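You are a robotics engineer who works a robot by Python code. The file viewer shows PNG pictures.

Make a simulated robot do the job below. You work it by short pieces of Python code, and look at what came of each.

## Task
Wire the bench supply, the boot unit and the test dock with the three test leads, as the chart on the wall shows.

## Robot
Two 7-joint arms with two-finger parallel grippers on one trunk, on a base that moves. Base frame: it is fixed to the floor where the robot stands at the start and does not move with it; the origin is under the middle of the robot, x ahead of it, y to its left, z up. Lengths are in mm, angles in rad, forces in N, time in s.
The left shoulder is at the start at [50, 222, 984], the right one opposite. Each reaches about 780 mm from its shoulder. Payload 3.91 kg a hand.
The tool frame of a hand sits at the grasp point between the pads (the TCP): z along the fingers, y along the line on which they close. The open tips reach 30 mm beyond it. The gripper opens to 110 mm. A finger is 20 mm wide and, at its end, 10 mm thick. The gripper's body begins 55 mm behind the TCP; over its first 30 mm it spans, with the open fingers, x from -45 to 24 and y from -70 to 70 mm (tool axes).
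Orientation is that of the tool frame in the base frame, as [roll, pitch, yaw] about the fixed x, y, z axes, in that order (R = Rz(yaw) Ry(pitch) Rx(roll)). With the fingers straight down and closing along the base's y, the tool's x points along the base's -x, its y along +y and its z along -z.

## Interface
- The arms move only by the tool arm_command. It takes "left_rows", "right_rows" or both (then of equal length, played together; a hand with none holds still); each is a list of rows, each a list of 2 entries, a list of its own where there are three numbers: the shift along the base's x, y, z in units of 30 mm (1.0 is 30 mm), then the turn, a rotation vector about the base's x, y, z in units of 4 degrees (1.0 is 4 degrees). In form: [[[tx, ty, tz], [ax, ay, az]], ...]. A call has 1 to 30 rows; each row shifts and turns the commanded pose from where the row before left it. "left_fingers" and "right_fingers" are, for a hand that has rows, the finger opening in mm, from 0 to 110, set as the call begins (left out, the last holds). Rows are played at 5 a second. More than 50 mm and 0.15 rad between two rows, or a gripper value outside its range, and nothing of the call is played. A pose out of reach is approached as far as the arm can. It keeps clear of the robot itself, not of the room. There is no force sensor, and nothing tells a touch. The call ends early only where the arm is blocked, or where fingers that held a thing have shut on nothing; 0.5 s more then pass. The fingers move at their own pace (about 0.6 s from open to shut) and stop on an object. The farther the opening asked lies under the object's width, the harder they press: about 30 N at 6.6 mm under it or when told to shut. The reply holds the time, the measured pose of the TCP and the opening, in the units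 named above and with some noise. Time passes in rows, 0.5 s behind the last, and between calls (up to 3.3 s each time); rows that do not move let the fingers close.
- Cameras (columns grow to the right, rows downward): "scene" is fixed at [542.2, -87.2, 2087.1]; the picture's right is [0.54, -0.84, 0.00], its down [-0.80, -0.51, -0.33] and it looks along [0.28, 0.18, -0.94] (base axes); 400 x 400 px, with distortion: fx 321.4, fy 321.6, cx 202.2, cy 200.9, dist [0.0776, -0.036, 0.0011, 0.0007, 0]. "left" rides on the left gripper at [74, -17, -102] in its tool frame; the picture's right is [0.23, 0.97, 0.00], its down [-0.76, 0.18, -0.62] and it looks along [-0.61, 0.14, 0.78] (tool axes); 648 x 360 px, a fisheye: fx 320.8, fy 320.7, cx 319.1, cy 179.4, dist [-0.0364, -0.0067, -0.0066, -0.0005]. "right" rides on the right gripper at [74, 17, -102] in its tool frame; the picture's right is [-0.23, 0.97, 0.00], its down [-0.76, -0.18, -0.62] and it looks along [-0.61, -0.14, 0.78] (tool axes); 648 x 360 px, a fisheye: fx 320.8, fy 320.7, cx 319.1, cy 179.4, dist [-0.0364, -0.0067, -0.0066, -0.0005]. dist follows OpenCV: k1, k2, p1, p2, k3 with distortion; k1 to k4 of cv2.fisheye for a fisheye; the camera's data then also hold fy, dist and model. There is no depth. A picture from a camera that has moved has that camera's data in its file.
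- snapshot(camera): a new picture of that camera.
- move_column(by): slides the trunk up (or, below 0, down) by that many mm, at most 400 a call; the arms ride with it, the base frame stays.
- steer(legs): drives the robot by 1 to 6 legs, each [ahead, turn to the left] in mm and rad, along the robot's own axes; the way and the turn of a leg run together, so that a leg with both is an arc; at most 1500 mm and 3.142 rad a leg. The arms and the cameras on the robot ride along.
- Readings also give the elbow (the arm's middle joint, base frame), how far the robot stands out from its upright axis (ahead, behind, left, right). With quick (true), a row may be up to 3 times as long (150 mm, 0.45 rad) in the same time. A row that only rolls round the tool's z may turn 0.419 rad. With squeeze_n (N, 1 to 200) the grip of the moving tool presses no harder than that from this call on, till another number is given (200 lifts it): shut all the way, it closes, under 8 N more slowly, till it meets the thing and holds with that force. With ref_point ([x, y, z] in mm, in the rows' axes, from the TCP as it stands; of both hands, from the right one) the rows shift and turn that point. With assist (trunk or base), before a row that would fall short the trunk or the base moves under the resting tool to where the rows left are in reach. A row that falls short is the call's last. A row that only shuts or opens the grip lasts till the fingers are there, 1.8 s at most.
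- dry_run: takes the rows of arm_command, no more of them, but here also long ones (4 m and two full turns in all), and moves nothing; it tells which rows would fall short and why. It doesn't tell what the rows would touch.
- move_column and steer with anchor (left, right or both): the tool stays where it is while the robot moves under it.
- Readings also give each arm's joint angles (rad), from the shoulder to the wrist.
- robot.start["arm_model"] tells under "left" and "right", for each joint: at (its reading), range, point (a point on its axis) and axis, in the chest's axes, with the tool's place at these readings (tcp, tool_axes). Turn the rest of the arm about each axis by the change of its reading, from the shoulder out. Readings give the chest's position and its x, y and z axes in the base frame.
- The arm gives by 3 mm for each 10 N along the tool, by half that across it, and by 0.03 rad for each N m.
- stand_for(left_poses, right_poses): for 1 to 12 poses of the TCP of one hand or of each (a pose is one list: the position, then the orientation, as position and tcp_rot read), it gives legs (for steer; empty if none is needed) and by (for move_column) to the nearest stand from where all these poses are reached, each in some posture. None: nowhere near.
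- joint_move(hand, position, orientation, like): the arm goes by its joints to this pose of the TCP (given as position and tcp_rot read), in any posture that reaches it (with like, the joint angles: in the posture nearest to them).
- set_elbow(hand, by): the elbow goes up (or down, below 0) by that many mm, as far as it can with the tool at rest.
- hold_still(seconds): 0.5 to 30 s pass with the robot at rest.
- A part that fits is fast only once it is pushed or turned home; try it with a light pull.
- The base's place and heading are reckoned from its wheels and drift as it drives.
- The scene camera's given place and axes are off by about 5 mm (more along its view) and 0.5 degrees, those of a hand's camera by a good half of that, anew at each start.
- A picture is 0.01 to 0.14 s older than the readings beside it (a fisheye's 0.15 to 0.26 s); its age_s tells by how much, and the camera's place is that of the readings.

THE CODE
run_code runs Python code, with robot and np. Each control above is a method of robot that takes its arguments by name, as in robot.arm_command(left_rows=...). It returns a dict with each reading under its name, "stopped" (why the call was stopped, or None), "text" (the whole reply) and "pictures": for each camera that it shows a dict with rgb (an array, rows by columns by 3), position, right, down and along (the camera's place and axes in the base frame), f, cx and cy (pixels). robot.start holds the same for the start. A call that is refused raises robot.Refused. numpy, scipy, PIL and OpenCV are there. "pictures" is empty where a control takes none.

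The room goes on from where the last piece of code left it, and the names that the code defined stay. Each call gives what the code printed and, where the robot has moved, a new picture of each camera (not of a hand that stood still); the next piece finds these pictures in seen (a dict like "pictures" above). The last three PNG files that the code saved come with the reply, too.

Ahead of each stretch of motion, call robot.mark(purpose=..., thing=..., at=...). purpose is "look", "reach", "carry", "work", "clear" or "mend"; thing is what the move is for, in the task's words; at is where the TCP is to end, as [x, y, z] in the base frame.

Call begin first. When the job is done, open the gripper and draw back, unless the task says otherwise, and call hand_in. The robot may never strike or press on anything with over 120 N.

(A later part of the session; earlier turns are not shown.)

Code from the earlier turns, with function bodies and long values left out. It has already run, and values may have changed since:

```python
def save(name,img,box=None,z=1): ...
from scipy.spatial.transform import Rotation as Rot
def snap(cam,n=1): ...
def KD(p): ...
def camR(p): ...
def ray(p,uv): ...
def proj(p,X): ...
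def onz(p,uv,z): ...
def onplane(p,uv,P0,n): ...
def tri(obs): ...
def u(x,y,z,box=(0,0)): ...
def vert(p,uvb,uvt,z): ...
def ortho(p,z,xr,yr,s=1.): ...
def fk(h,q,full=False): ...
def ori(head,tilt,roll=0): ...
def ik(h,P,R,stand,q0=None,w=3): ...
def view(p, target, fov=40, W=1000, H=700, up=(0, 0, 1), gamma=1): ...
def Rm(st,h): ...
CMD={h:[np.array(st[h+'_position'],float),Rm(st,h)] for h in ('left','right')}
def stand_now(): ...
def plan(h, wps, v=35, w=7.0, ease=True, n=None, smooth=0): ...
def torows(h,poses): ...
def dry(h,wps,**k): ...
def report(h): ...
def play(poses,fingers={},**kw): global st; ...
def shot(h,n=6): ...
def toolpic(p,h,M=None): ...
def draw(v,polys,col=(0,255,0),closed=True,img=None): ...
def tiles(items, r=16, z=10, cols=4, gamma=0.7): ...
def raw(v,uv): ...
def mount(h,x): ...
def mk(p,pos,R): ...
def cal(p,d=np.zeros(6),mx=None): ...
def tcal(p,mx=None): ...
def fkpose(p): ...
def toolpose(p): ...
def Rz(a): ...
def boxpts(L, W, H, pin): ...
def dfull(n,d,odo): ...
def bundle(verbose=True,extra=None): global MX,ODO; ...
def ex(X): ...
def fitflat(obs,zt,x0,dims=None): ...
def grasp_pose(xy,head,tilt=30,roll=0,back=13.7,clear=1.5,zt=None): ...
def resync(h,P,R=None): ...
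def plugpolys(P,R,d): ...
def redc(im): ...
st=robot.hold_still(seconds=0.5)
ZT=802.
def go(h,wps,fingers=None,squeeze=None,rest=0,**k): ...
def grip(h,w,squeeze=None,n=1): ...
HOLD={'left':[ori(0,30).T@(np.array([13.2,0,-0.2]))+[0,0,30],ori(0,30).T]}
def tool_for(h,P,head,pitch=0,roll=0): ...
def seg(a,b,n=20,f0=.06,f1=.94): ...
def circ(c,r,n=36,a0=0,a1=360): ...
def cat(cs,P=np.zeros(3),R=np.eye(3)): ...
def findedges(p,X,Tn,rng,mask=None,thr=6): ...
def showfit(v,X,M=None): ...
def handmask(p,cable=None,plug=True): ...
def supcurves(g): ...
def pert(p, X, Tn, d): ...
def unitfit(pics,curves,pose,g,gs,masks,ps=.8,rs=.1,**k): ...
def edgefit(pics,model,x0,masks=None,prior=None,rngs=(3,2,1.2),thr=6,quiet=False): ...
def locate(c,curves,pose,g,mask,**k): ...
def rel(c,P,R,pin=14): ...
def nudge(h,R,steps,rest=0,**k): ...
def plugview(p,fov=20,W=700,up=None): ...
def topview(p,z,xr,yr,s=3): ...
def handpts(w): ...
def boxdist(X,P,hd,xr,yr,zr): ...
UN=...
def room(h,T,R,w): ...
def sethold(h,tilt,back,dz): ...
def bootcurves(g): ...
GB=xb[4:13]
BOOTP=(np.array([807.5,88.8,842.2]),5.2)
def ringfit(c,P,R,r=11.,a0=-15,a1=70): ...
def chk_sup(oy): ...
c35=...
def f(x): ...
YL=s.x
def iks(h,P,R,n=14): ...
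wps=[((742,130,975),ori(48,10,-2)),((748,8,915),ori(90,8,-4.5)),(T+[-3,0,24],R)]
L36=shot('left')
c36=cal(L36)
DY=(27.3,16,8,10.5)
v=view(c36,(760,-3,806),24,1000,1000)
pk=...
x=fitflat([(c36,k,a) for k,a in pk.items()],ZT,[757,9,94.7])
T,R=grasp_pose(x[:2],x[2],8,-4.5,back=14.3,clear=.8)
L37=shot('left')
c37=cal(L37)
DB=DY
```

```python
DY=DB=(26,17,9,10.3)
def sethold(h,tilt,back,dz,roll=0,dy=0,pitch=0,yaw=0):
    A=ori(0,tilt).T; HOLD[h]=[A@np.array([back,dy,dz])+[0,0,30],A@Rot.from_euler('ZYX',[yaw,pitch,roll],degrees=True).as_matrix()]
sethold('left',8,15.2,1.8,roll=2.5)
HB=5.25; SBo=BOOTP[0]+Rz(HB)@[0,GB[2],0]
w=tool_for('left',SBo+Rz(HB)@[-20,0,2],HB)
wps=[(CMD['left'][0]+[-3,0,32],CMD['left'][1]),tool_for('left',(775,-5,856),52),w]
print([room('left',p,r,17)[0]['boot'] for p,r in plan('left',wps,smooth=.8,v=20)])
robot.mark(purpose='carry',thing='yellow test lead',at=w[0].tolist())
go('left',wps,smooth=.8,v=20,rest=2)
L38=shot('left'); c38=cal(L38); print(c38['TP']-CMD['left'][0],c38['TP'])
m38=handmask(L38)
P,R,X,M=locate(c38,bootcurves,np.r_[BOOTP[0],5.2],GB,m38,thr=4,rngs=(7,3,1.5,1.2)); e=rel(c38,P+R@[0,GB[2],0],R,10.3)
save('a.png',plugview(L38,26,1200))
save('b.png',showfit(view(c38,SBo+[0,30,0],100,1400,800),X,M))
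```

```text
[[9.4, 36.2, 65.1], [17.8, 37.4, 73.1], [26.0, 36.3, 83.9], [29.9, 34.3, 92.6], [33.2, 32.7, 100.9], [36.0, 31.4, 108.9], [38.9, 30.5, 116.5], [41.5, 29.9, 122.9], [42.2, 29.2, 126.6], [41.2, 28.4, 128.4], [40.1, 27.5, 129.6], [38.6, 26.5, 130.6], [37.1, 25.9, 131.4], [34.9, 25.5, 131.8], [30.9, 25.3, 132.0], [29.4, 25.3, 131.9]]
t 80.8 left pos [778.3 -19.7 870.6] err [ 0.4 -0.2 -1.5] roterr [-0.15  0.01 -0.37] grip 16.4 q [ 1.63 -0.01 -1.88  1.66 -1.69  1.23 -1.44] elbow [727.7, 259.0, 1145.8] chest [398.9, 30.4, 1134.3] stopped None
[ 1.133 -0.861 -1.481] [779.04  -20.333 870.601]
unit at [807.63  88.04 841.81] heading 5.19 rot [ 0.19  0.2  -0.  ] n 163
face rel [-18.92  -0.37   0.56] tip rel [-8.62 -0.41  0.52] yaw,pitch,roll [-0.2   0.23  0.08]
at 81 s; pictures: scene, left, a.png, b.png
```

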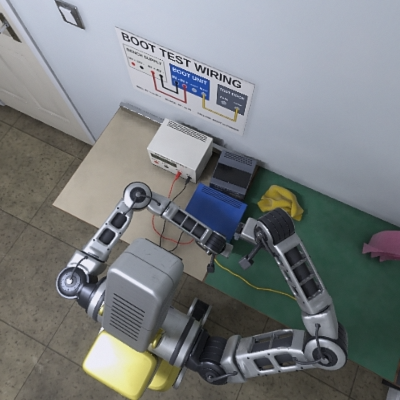

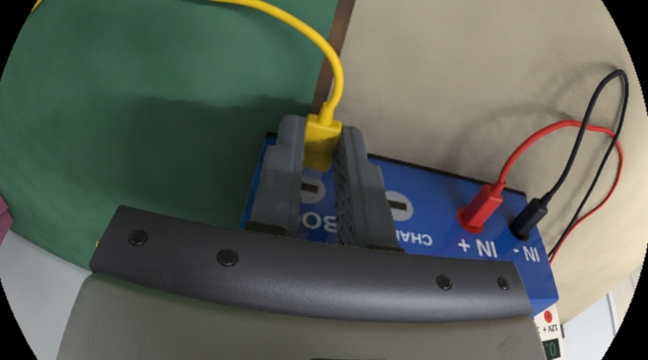

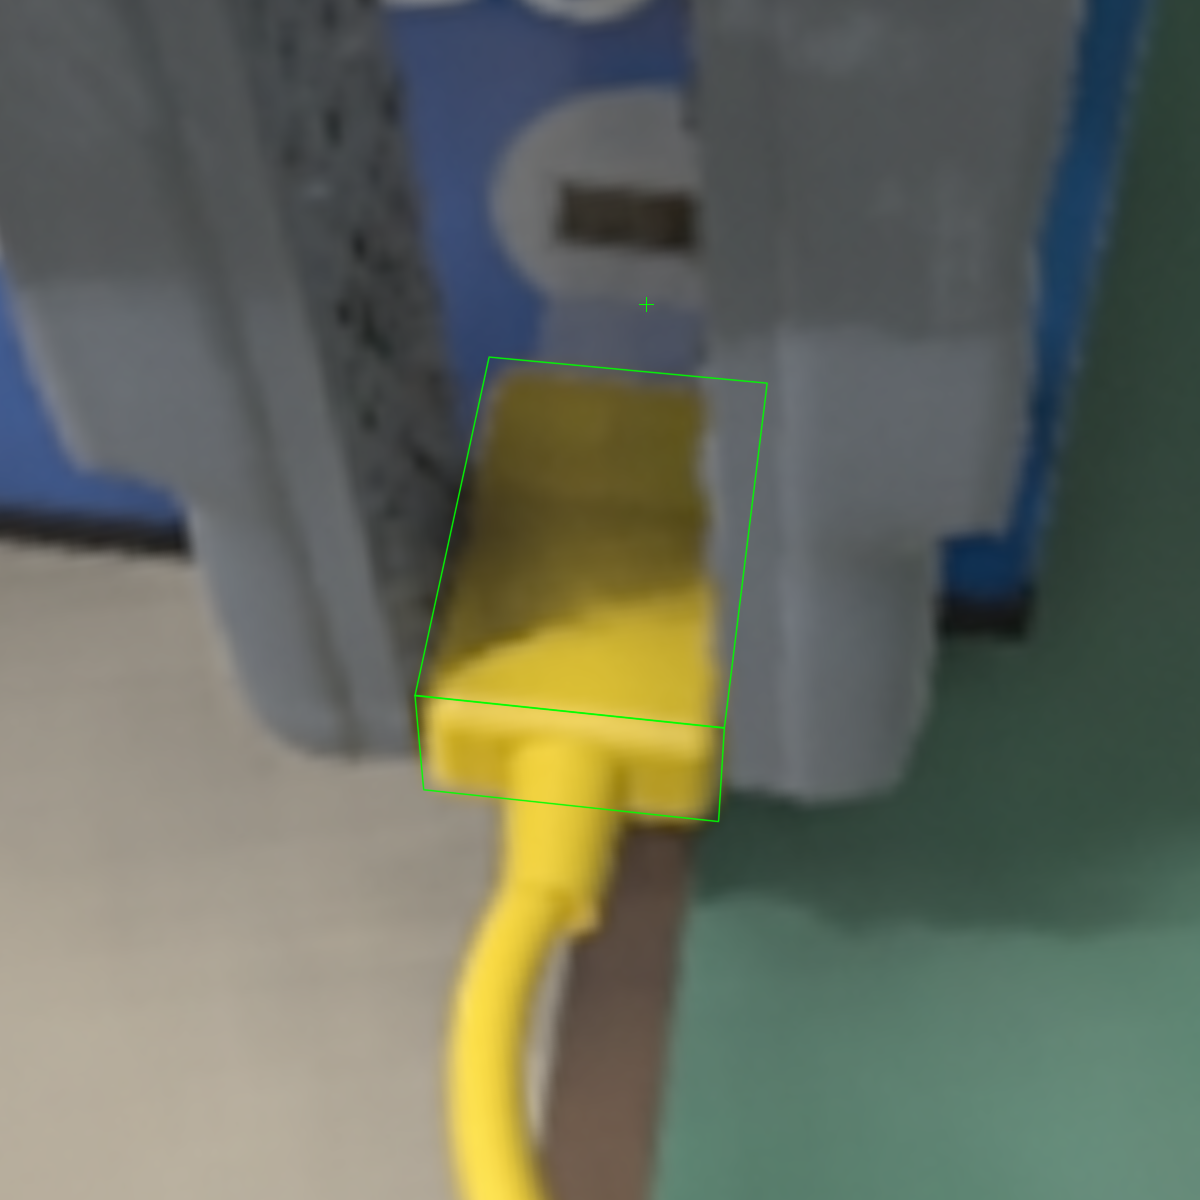

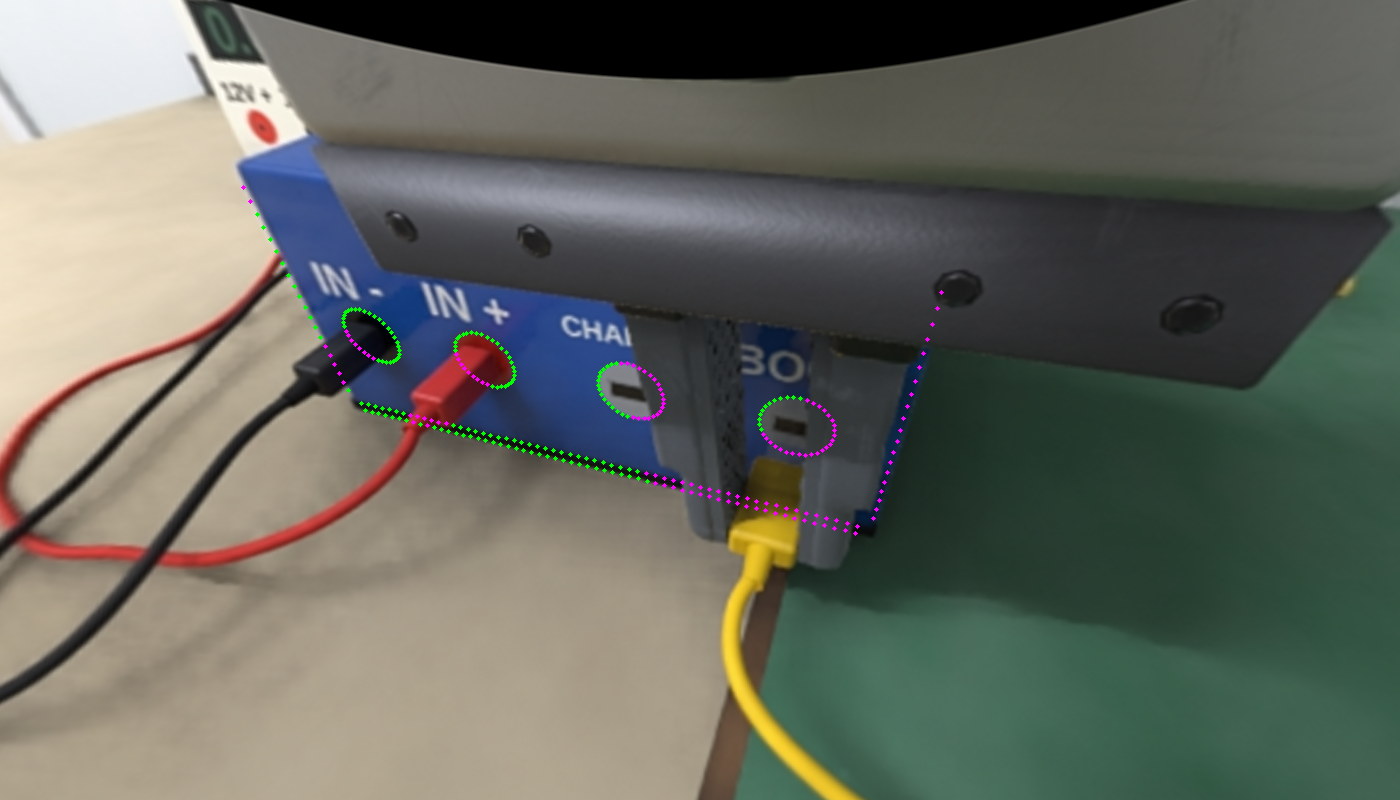

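```python
robot.mark(purpose='work',thing='yellow test lead',at=(CMD['left'][0]+Rz(HB)@[17,.3,1.3]).tolist())
nudge('left',Rz(HB),[(s,.3,1.3) for s in (3.5,6,8,10.5,13)],rest=2)
def chk_boot():
    p=shot('left'); c=cal(p); print(c['TP']-CMD['left'][0],c['TP'])
    P,R,X,M=locate(c,bootcurves,np.r_[BOOTP[0],5.2],GB,m38,thr=4,rngs=(7,3,1.5,1.2)); return p,rel(c,P+R@[0,GB[2],0],R,10.3)
L39,e=chk_boot()
save('a.png',np.hstack([plugview(L38,24),plugview(L39,24)]))
```

```text
t 82.5 left pos [787.7 -19.5 873.6] err [-3.1 -1.5  0.2] roterr [ 0.01  0.2  -0.12] grip 16.0 q [ 1.63 -0.01 -1.87  1.61 -1.67  1.23 -1.49] elbow [727.4, 260.2, 1144.2] chest [397.3, 30.7, 1134.2] stopped None
[-2.173 -1.044  0.092] [788.653 -19.028 873.473]
unit at [806.84  88.34 842.54] heading 5.14 rot [ 0.23  0.28 -0.  ] n 174
face rel [-8.47 -0.23  2.54] tip rel [ 1.83 -0.25  2.46] yaw,pitch,roll [-0.07  0.48  0.25]
at 83 s; pictures: scene, left, a.png
```

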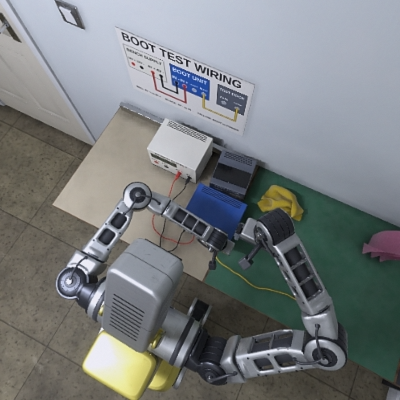

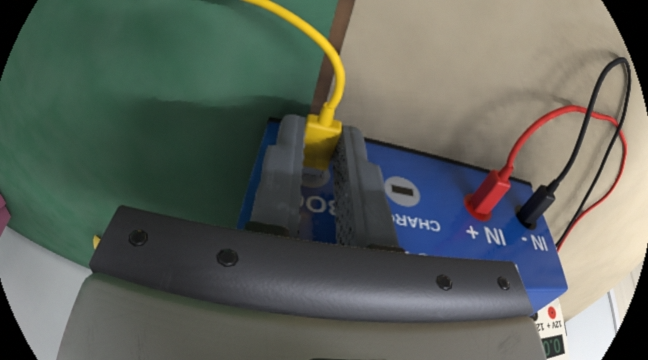

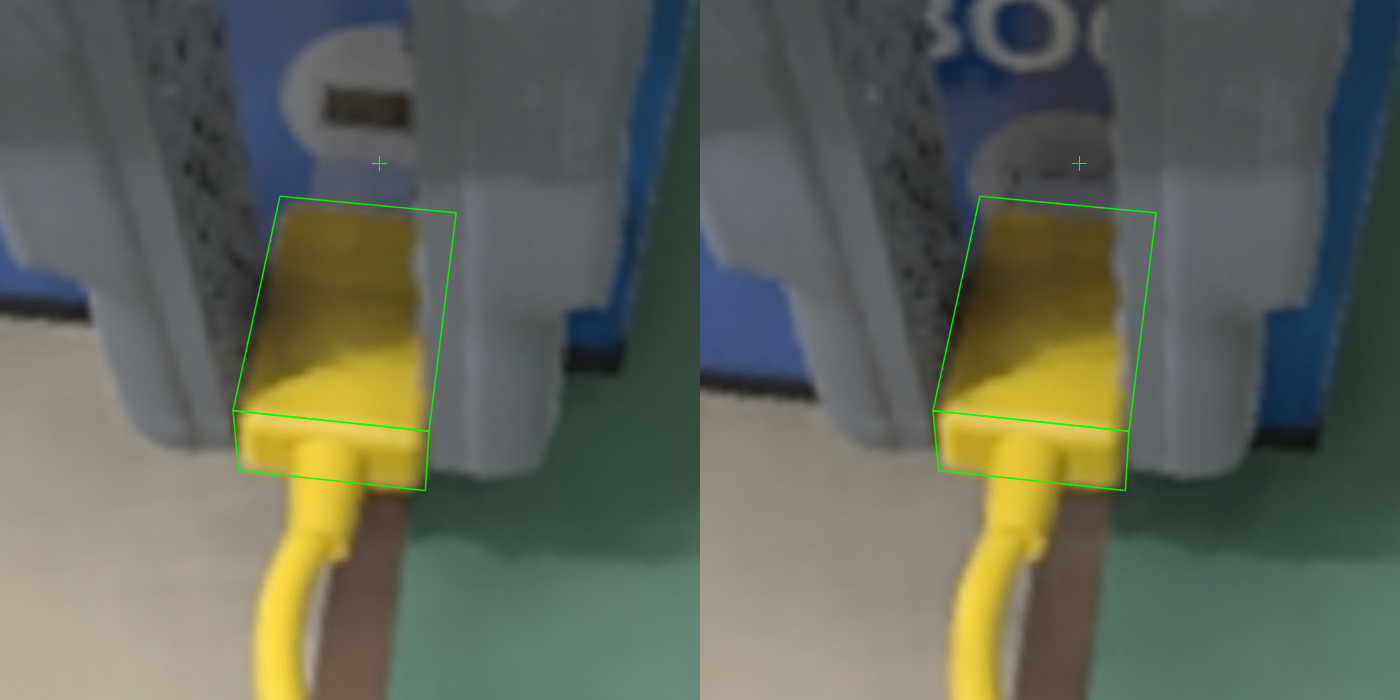

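```python
nudge('left',Rz(HB),[(2,0,.2),(4,0,.3)],rest=2)
L40,e=chk_boot()
save('a.png',np.hstack([plugview(L39,24),plugview(L40,24)]))
```

```text
t 83.4 left pos [790.  -18.9 873.6] err [-4.8 -1.3 -0.1] roterr [ 0.02  0.72 -0.28] grip 16.0 q [ 1.63 -0.01 -1.87  1.6  -1.66  1.23 -1.51] elbow [727.9, 259.9, 1145.2] chest [396.8, 30.7, 1134.2] stopped None
[-4.48  -1.544 -0.801] [790.329 -19.162 872.881]
unit at [806.89  88.55 841.09] heading 5.35 rot [ 0.09  0.08 -0.  ] n 173
face rel [-7.52 -0.69  3.49] tip rel [ 2.78 -0.76  3.35] yaw,pitch,roll [-0.41  0.79  0.2 ]
at 83 s; pictures: scene, a.png
```

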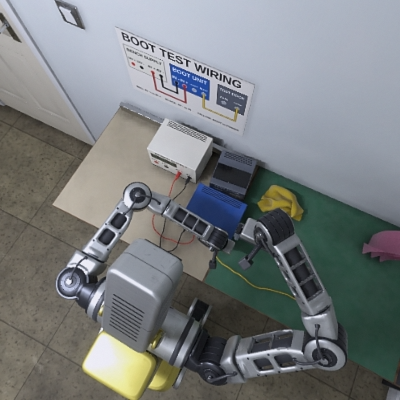

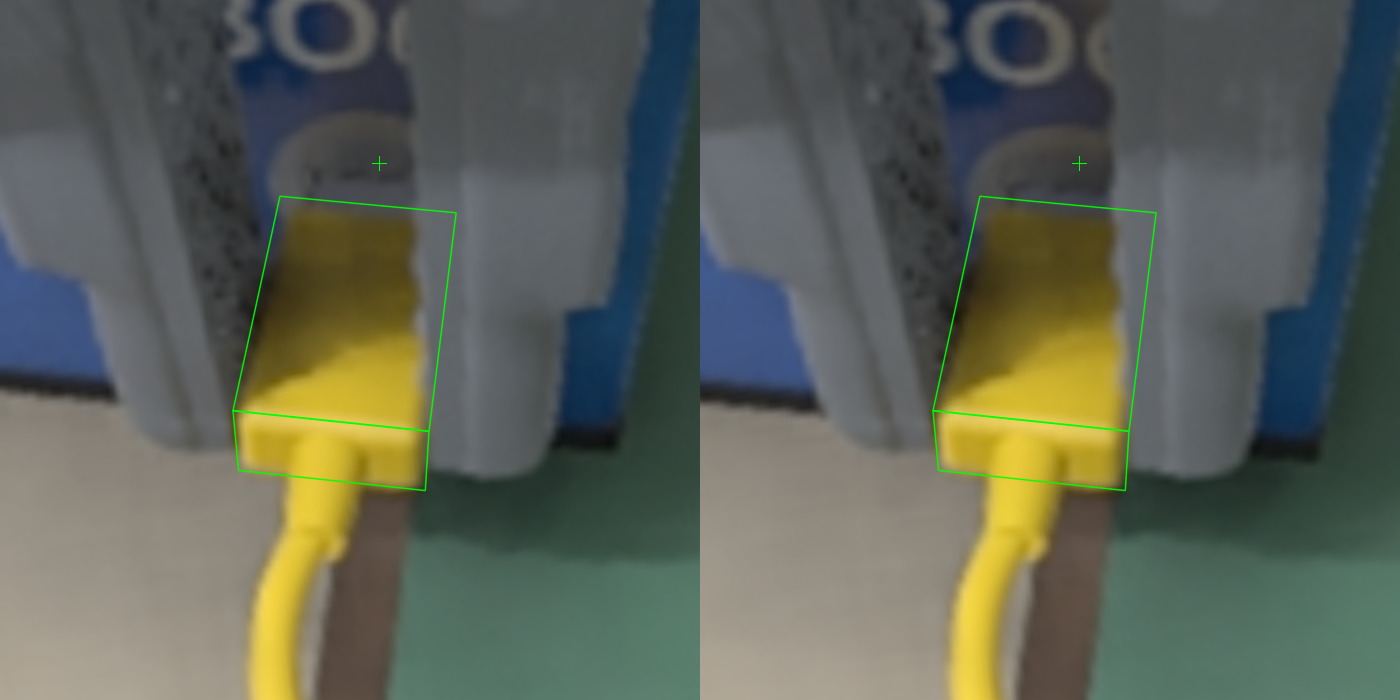

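```python
nudge('left',Rz(HB),[(2,0,0),(4,0,0)],rest=2)
L41,e=chk_boot()
save('a.png',np.hstack([plugview(L40,24),plugview(L41,24)]))
```

```text
t 84.3 left pos [793.6 -18.2 873.1] err [-5.2 -0.9 -0.6] roterr [ 0.    0.83 -0.17] grip 16.0 q [ 1.62 -0.01 -1.87  1.58 -1.65  1.24 -1.53] elbow [729.5, 256.0, 1146.0] chest [397.1, 30.7, 1134.2] stopped None
[-4.291 -0.969 -0.39 ] [794.501 -18.221 873.292]
unit at [806.89  89.21 841.46] heading 5.27 rot [ 0.06  0.14 -0.  ] n 175
face rel [-3.22 -0.73  3.55] tip rel [ 7.08 -0.77  3.37] yaw,pitch,roll [-0.22  0.95  0.22]
at 84 s; pictures: scene, left, a.png
```

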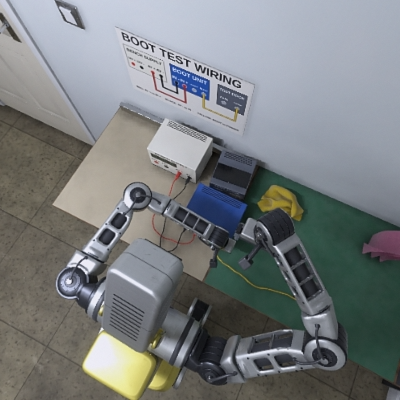

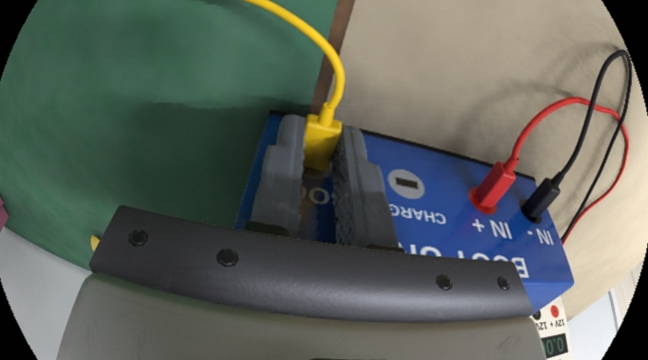

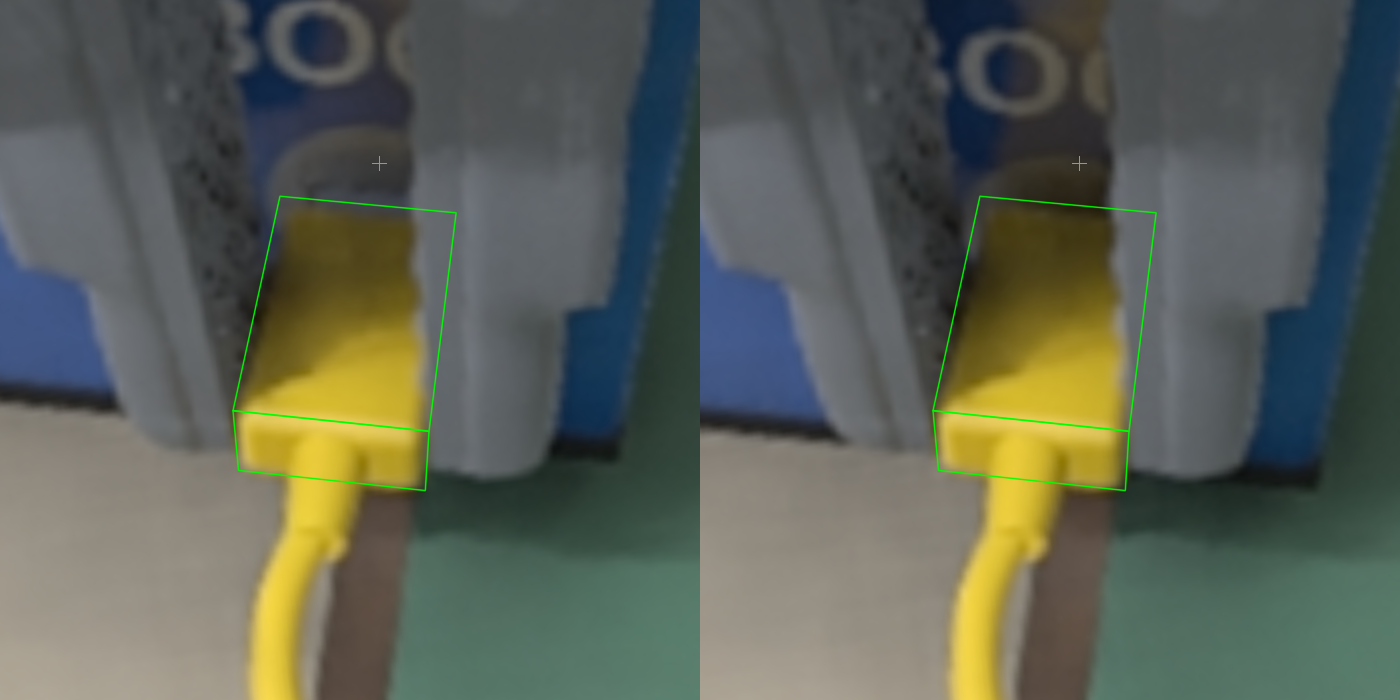

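```python
nudge('left',Rz(HB),[(2.5,0,.2),(4.5,0,.3)],rest=2)
L42,e=chk_boot()
save('a.png',np.hstack([plugview(L41,24),plugview(L42,24)]))
```

```text
t 85.2 left pos [796.4 -19.9 872.7] err [-6.9 -3.1 -1.3] roterr [-0.18  0.99 -0.42] grip 16.0 q [ 1.62 -0.01 -1.87  1.57 -1.64  1.23 -1.54] elbow [729.5, 256.0, 1146.0] chest [397.1, 30.4, 1134.1] stopped None
[-6.383 -2.734 -0.771] [796.891 -19.574 873.211]
unit at [807.77  87.5  841.13] heading 5.93 rot [ 0.04  0.18 -0.  ] n 174
face rel [-3.04 -0.68  3.75] tip rel [ 7.26 -0.87  3.52] yaw,pitch,roll [-1.08  1.24 -0.05]
at 85 s; pictures: scene, a.png
```

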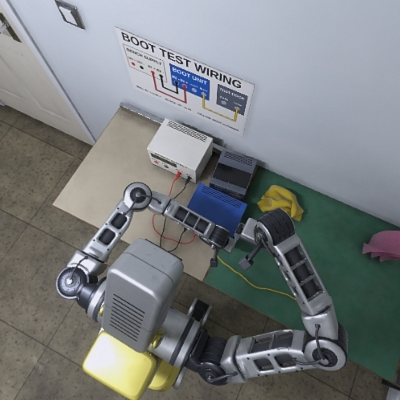

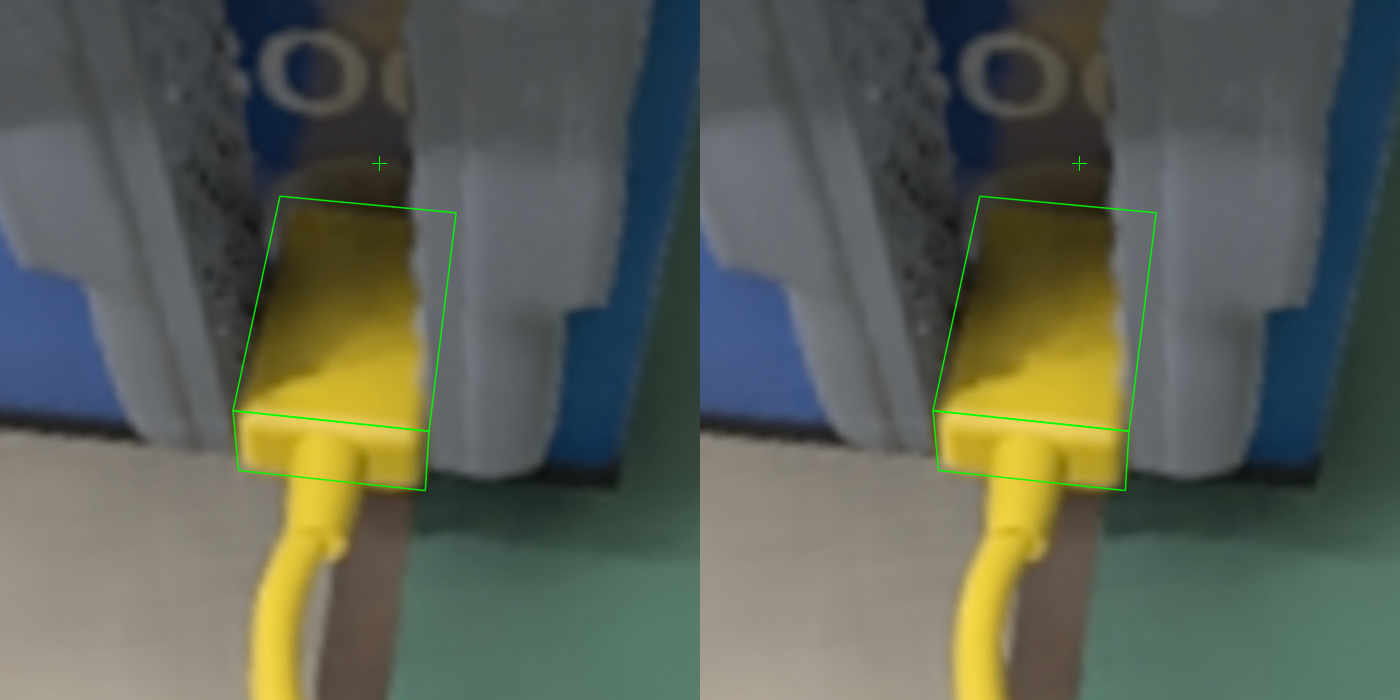

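```python
nudge('left',Rz(HB),[(-4,-.4,0),(-7.3,-.8,0),(-8.8,-.8,0)],rest=2)
L43,e=chk_boot()
save('a.png',np.hstack([plugview(L42,24),plugview(L43,24)]))
```

```text
t 86.3 left pos [795.9 -20.  872.2] err [ 1.3 -1.6 -1.8] roterr [-0.26  0.06 -0.16] grip 16.0 q [ 1.64 -0.01 -1.88  1.59 -1.65  1.22 -1.51] elbow [727.2, 260.7, 1146.6] chest [398.9, 29.6, 1132.9] stopped None
[ 2.613 -1.769 -1.242] [797.197 -20.212 872.739]
unit at [807.78  86.31 841.82] heading 5.93 rot [ 0.24  0.31 -0.  ] n 172
face rel [-2.21 -0.16  2.53] tip rel [ 8.09 -0.31  2.46] yaw,pitch,roll [-0.86  0.37  0.04]
at 86 s; pictures: scene, a.png
```

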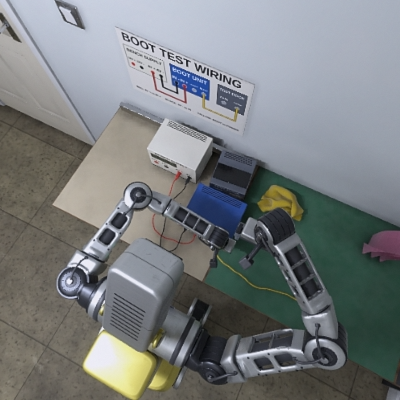

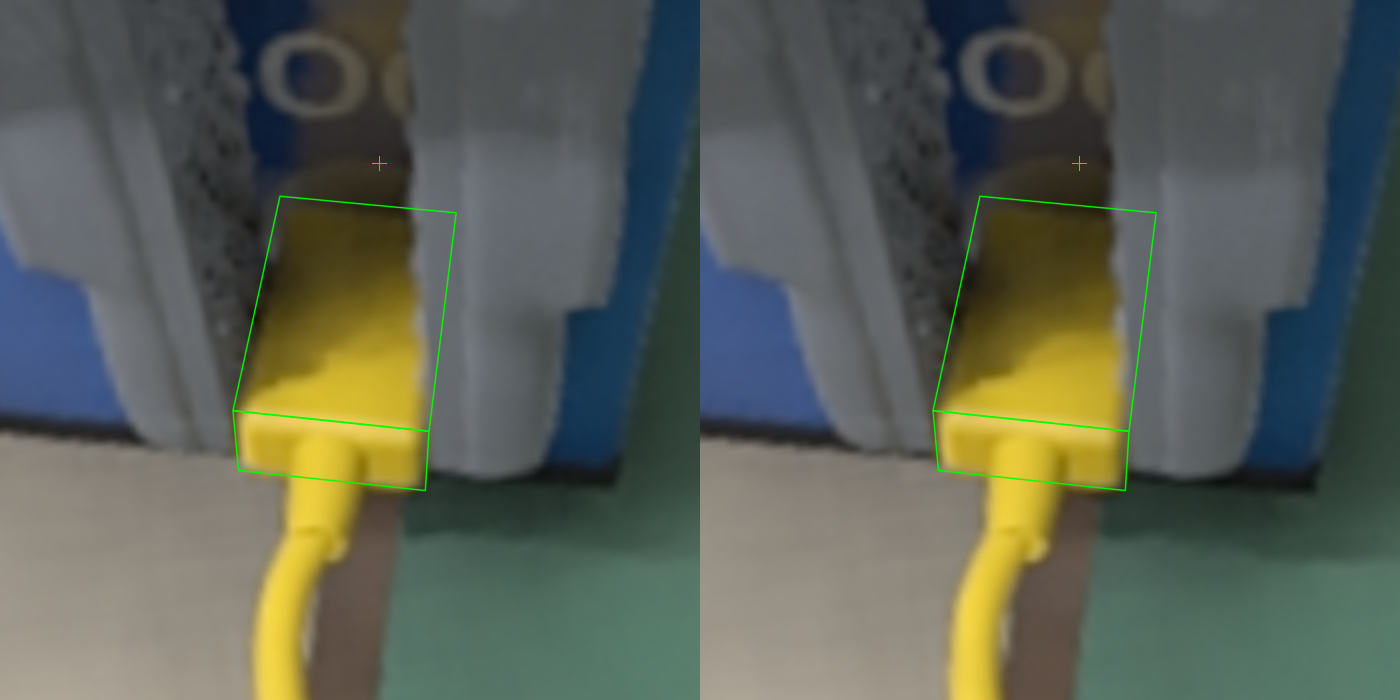

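```python
BOOTP=(np.array([807.9,87.6,842.2]),5.9)
UN['boot']=(np.r_[BOOTP[0][:2],802],5.9,(0,160),(-135,73),(0,97))
P0,R0_=CMD['left']
wps=[(P0+[-10,0,40],R0_),((797,45,945),ori(-72,4))]
dry('left',wps)
print([room('left',p,r,40)[0]['boot'] for p,r in plan('left',wps,smooth=.8,v=25)])
```

```text
every row is in reach
[[41.2, 12.7, 131.3], [62.1, 17.4, 149.2], [71.5, 15.7, 158.5], [73.5, 11.0, 158.9], [75.4, 6.5, 157.7], [77.4, 2.3, 154.8], [79.3, -0.8, 151.4], [81.1, 1.2, 147.6], [83.6, 3.5, 143.7], [86.7, 5.6, 140.0], [89.8, 8.4, 136.8], [92.8, 11.2, 134.3], [95.7, 14.0, 132.8], [97.2, 15.4, 132.5]]
at 86 s; pictures: scene
```

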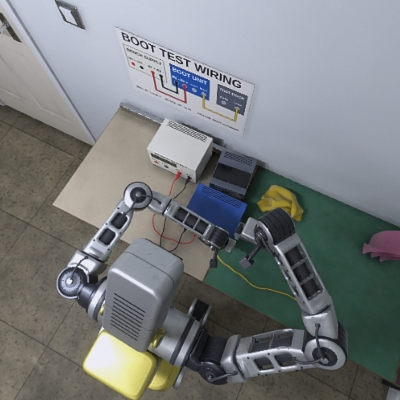

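```python
wps=[(P0+[-13,2,68],R0_),((797,50,952),ori(-72,4))]
cl=[room('left',p,r,40)[0]['boot'][1] for p,r in plan('left',wps,smooth=.6,v=28)]; print(cl)
assert min(cl)>6
robot.mark(purpose='clear',thing='yellow test lead',at=[797,50,952])
grip('left',40)
go('left',wps,smooth=.6,v=28,rest=2)
L44=shot('left',12); c44=cal(L44); print(c44['position'])
SBo=BOOTP[0]+Rz(5.9)@[0,GB[2],0]
save('a.png',view(c44,SBo+[-8,0,0],16,1000,800,gamma=.8)['rgb'])
save('b.png',view(c44,BOOTP[0]+[-8,0,0],20,1000,800,up=Rz(-84)@[1,0,0],gamma=.8)['rgb'])
```

```text
[12.2, 17.2, 22.6, 22.7, 19.9, 18.2, 17.7, 18.2, 18.5, 18.8, 19.1, 20.0, 21.0, 21.9, 22.4]
t 86.9 left pos [794.6 -19.  874.3] err [ 0.  -0.6  0.3] roterr [ 0.    0.26 -0.24] grip 40.1 q [ 1.64 -0.01 -1.88  1.59 -1.65  1.22 -1.51] elbow [726.0, 259.0, 1147.2] chest [398.5, 29.9, 1132.9] stopped None
t 91.0 left pos [792.9  47.8 949.8] err [-4.1 -2.2 -2.2] roterr [ 0.29 -0.    0.3 ] grip 40.1 q [ 1.57  0.26 -1.56  1.73 -1.58  1.52 -3.01] elbow [714.1, 339.2, 1135.7] chest [398.2, 29.9, 1133.8] stopped None
[ 750.531  120.645 1046.167]
at 91 s; pictures: scene, left, a.png, b.png
```

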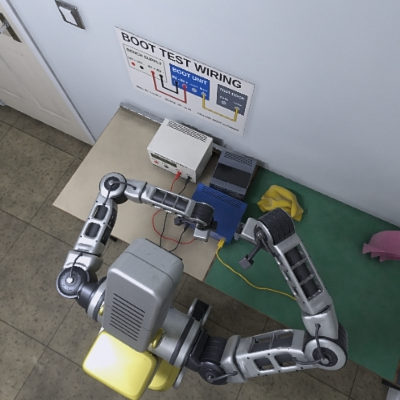

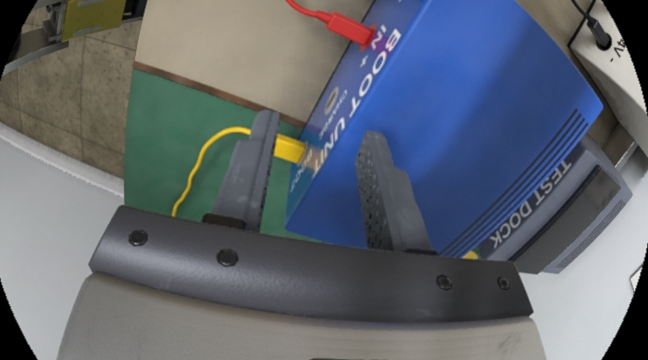

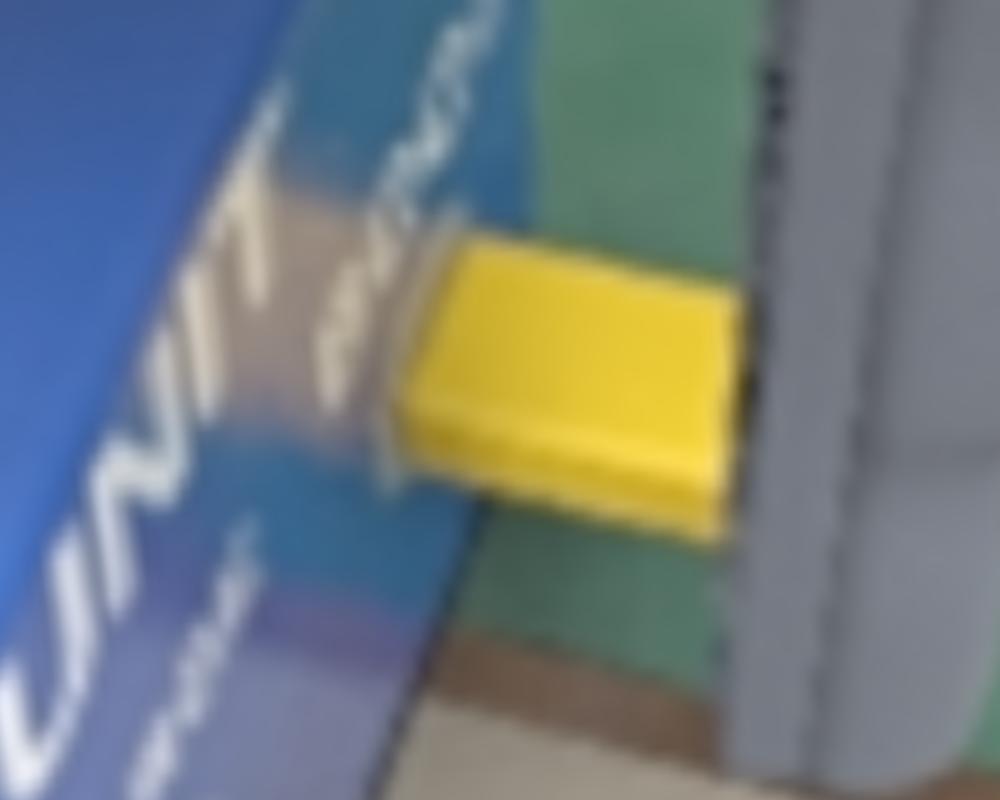

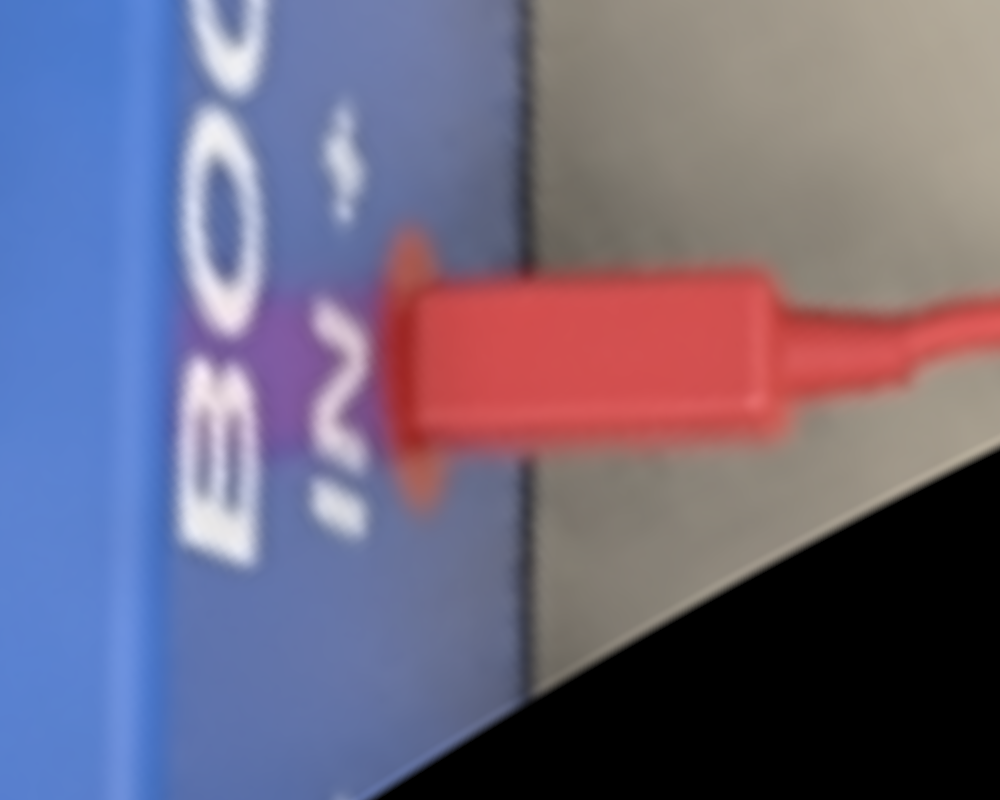

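```python
CMD['right']=[np.array(st['right_position'],float),Rm(st,'right')]; print(CMD['right'][0])
resync('left',c44['TP'],c44['TR'])
BR=BOOTP[0]+Rz(5.9)@[160,-135,0]; print(BR)
Hk=BR+Rz(5.9)@[14,11,0]; Hk[2]=875
Rk=ori(5.9,0)
wr=[(Hk+[-45,-25,150],Rk),(Hk+[0,-3,66],Rk)]
wl=[((780,150,1000),ori(-50,8)),((735,300,1030),ori(-15,15))]
dry('right',wr+[(Hk,Rk),(Hk+[-65,-20,0],ori(-8,0))]); dry('left',wl)
print(room('right',Hk,Rk,0))
```

```text
[ 767.7 -130.6 1258. ]
[980.929 -30.238 842.2  ]
every row is in reach
every row is in reach
({'boot': [29.0, 4.0, 63.7], 'sup': [172.1, 212.1, 212.3], 'dock': [29.0, 6.5, 110.1], 'pad': [22.0, 28.5, 120.2]}, 'lowest', 43.0)
at 91 s; pictures: scene
```

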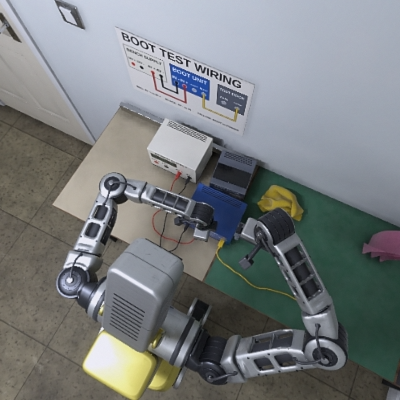

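```python
robot.mark(purpose='reach',thing='boot unit',at=Hk.tolist())
play({'right':plan('right',wr,smooth=1,v=34)+[wr[-1]]*2,'left':plan('left',wl,smooth=1,v=30)},{'right':0,'left':100})
R3=shot('right'); cr3=cal(R3); print(cr3['TP']-CMD['right'][0])
L45=shot('left'); c45=cal(L45)
def unitpolys(k):
    P,hd,xr,yr,zr=UN[k]; c=lambda z:[P+Rz(hd)@[a,b,z] for a,b in((xr[0],yr[0]),(xr[1],yr[0]),(xr[1],yr[1]),(xr[0],yr[1]))]
    return [c(zr[1])]+[[a,b] for a,b in zip(c(zr[0]),c(zr[1]))]
def unitdots(k):
    out=[]
    for pl in unitpolys(k):
        for a,b in zip(pl,pl[1:]+pl[:1]): out.append(seg(a,b,25,0,1)[0])
    return np.vstack(out)
v=view(cr3,(1000,0,880),80,1400,900,gamma=.7); save('a.png',showfit(v,np.vstack([unitdots('boot'),unitdots('dock')])))
v45=view(c45,(900,200,850),90,1400,900); save('b.png',showfit(v45,unitdots('boot')))
```

```text
t 94.1 right pos [994.4 -21.  939.5] err [ 0.7 -0.1 -1.5] roterr [-0.1   0.05 -0.37] grip 0.0 q [ 1.71  0.15 -1.95  0.81 -1.22  1.42 -2.55] elbow [764.5, -189.4, 1168.4] chest [398.4, 29.9, 1133.5] stopped None
t 94.1 left pos [ 737.4  301.6 1032.8] err [2.4 1.6 2.8] roterr [-0.16 -0.26 -0.53] grip 99.7 q [ 1.68  1.24 -1.35  2.28 -1.5   1.58 -2.44] elbow [519.2, 536.9, 1151.3] chest [398.4, 29.9, 1133.5] stopped None
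[ 1.189  0.189 -0.919]
at 94 s; pictures: scene, right, left, a.png, b.png
```

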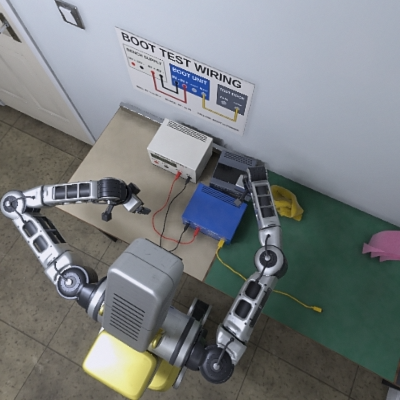

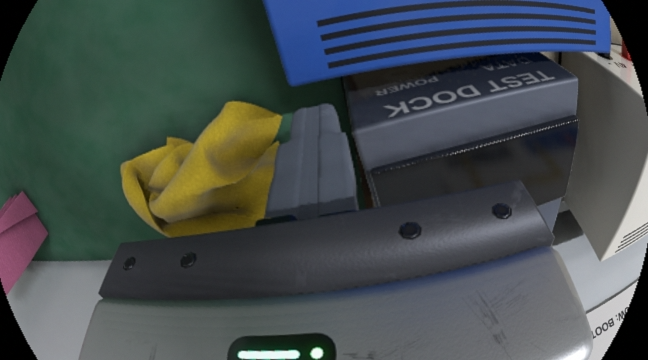

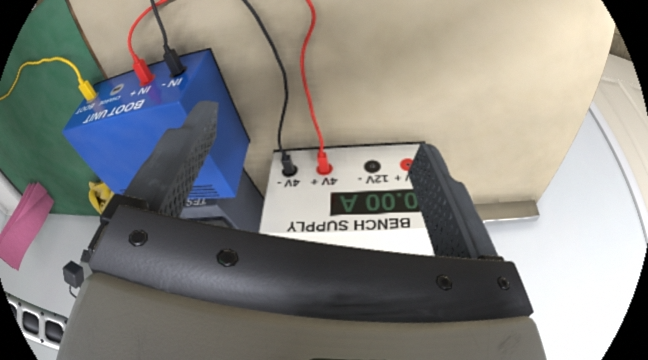

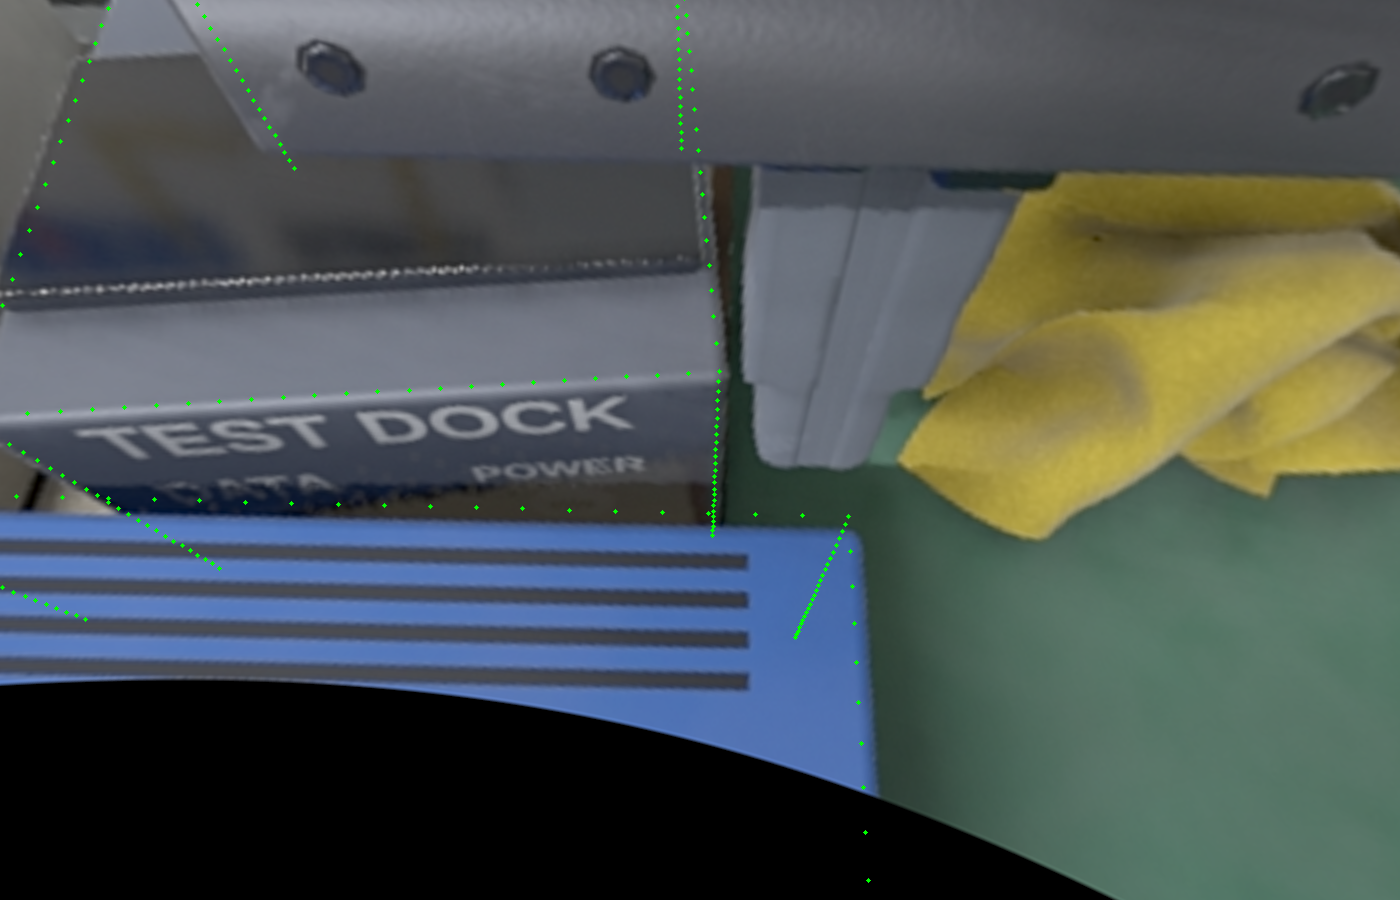

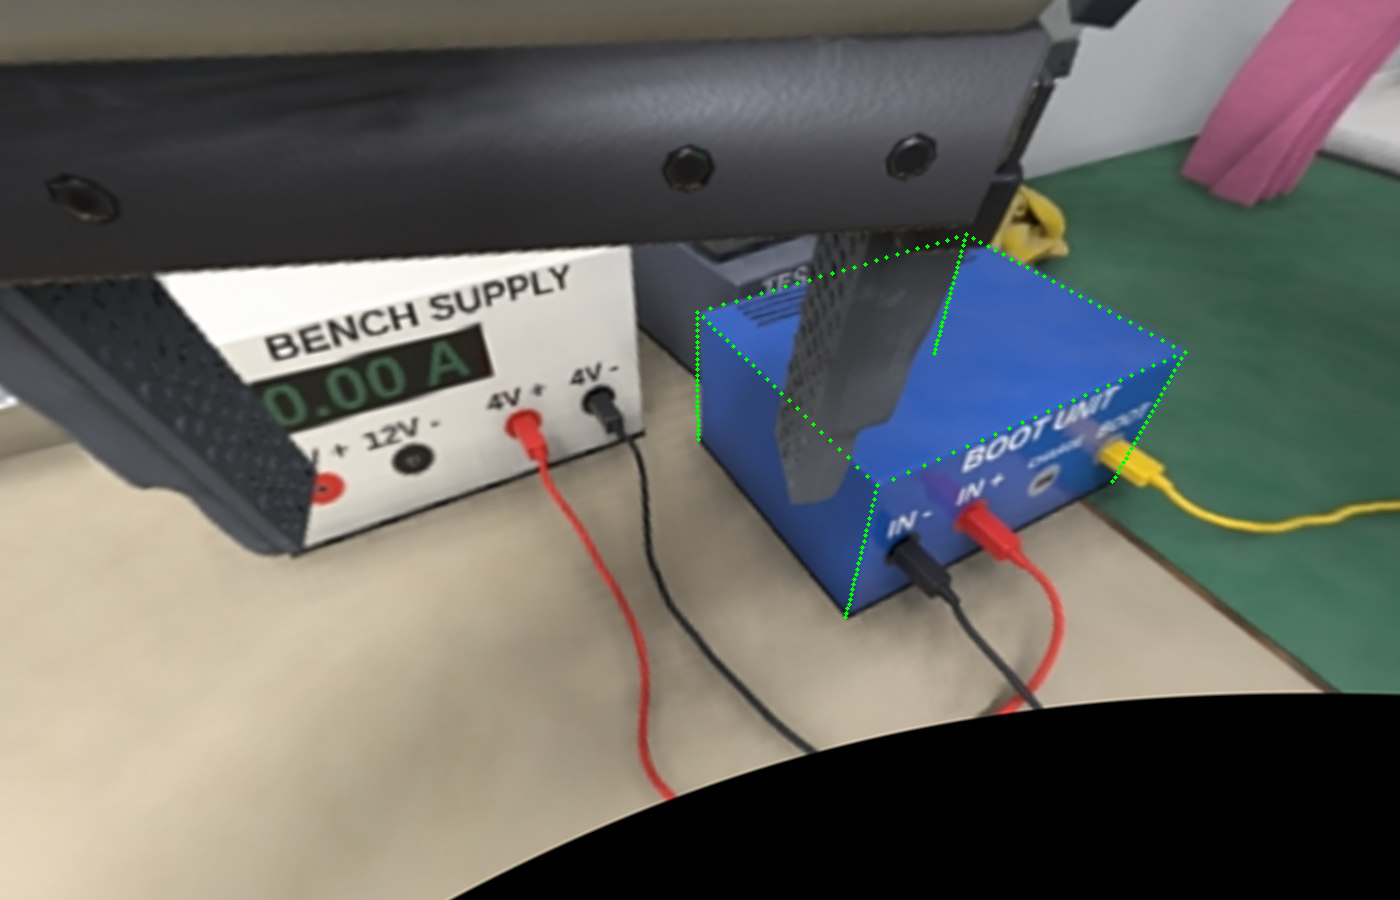

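```python
print([onz(v,np.array(a),899).round(1) for a in [(862,530),(200,517),(728,374),(0,420)]])
S6=snap('scene',6)
Pk=CMD['right'][0]+[-1.5,2,-65]
robot.mark(purpose='reach',thing='boot unit',at=Pk.tolist())
go('right',[(Pk,Rk)],v=20)
def pullpose(s):
    t=max(s-9,0); return Pk+Rz(5.9)@[-s,-.2*t,0],ori(5.9-.2*t,0)
robot.mark(purpose='work',thing='boot unit',at=pullpose(68)[0].tolist())
play({'right':[pullpose(s) for s in (4,8,13,19,26,33,40,45,45,45)]})
R4=shot('right'); cr4=cal(R4); L46=shot('left'); c46=cal(L46)
v=view(cr4,(980,10,880),90,1400,900,gamma=.7); save('a.png',v['rgb'])
v46=view(c46,(900,200,850),90,1400,900); save('b.png',showfit(v46,unitdots('boot')))
```

```text
[array([978.6, -32.9, 899. ]), array([965.3,  89.1, 899. ]), array([1008.5,   -4.6,  899. ]), array([979.7, 135.8, 899. ])]
t 95.4 right pos [993.6 -19.5 873.6] err [ 1.4 -0.6 -2.4] roterr [0.08 0.07 0.04] grip 0.0 q [ 1.59  0.14 -1.97  0.78 -1.27  1.31 -2.56] elbow [765.8, -182.5, 1131.2] chest [398.5, 30.0, 1133.5] stopped None
t 97.5 right pos [955.  -36.1 875.1] err [ 6.8 -5.5 -0.9] roterr [ 0.03 -0.23 -0.57] grip 0.0 q [ 1.68  0.3  -2.04  1.15 -1.29  1.22 -2.24] elbow [762.6, -231.4, 1158.6] chest [399.8, 28.5, 1134.0] stopped None
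at 98 s; pictures: scene, right, a.png, b.png
```

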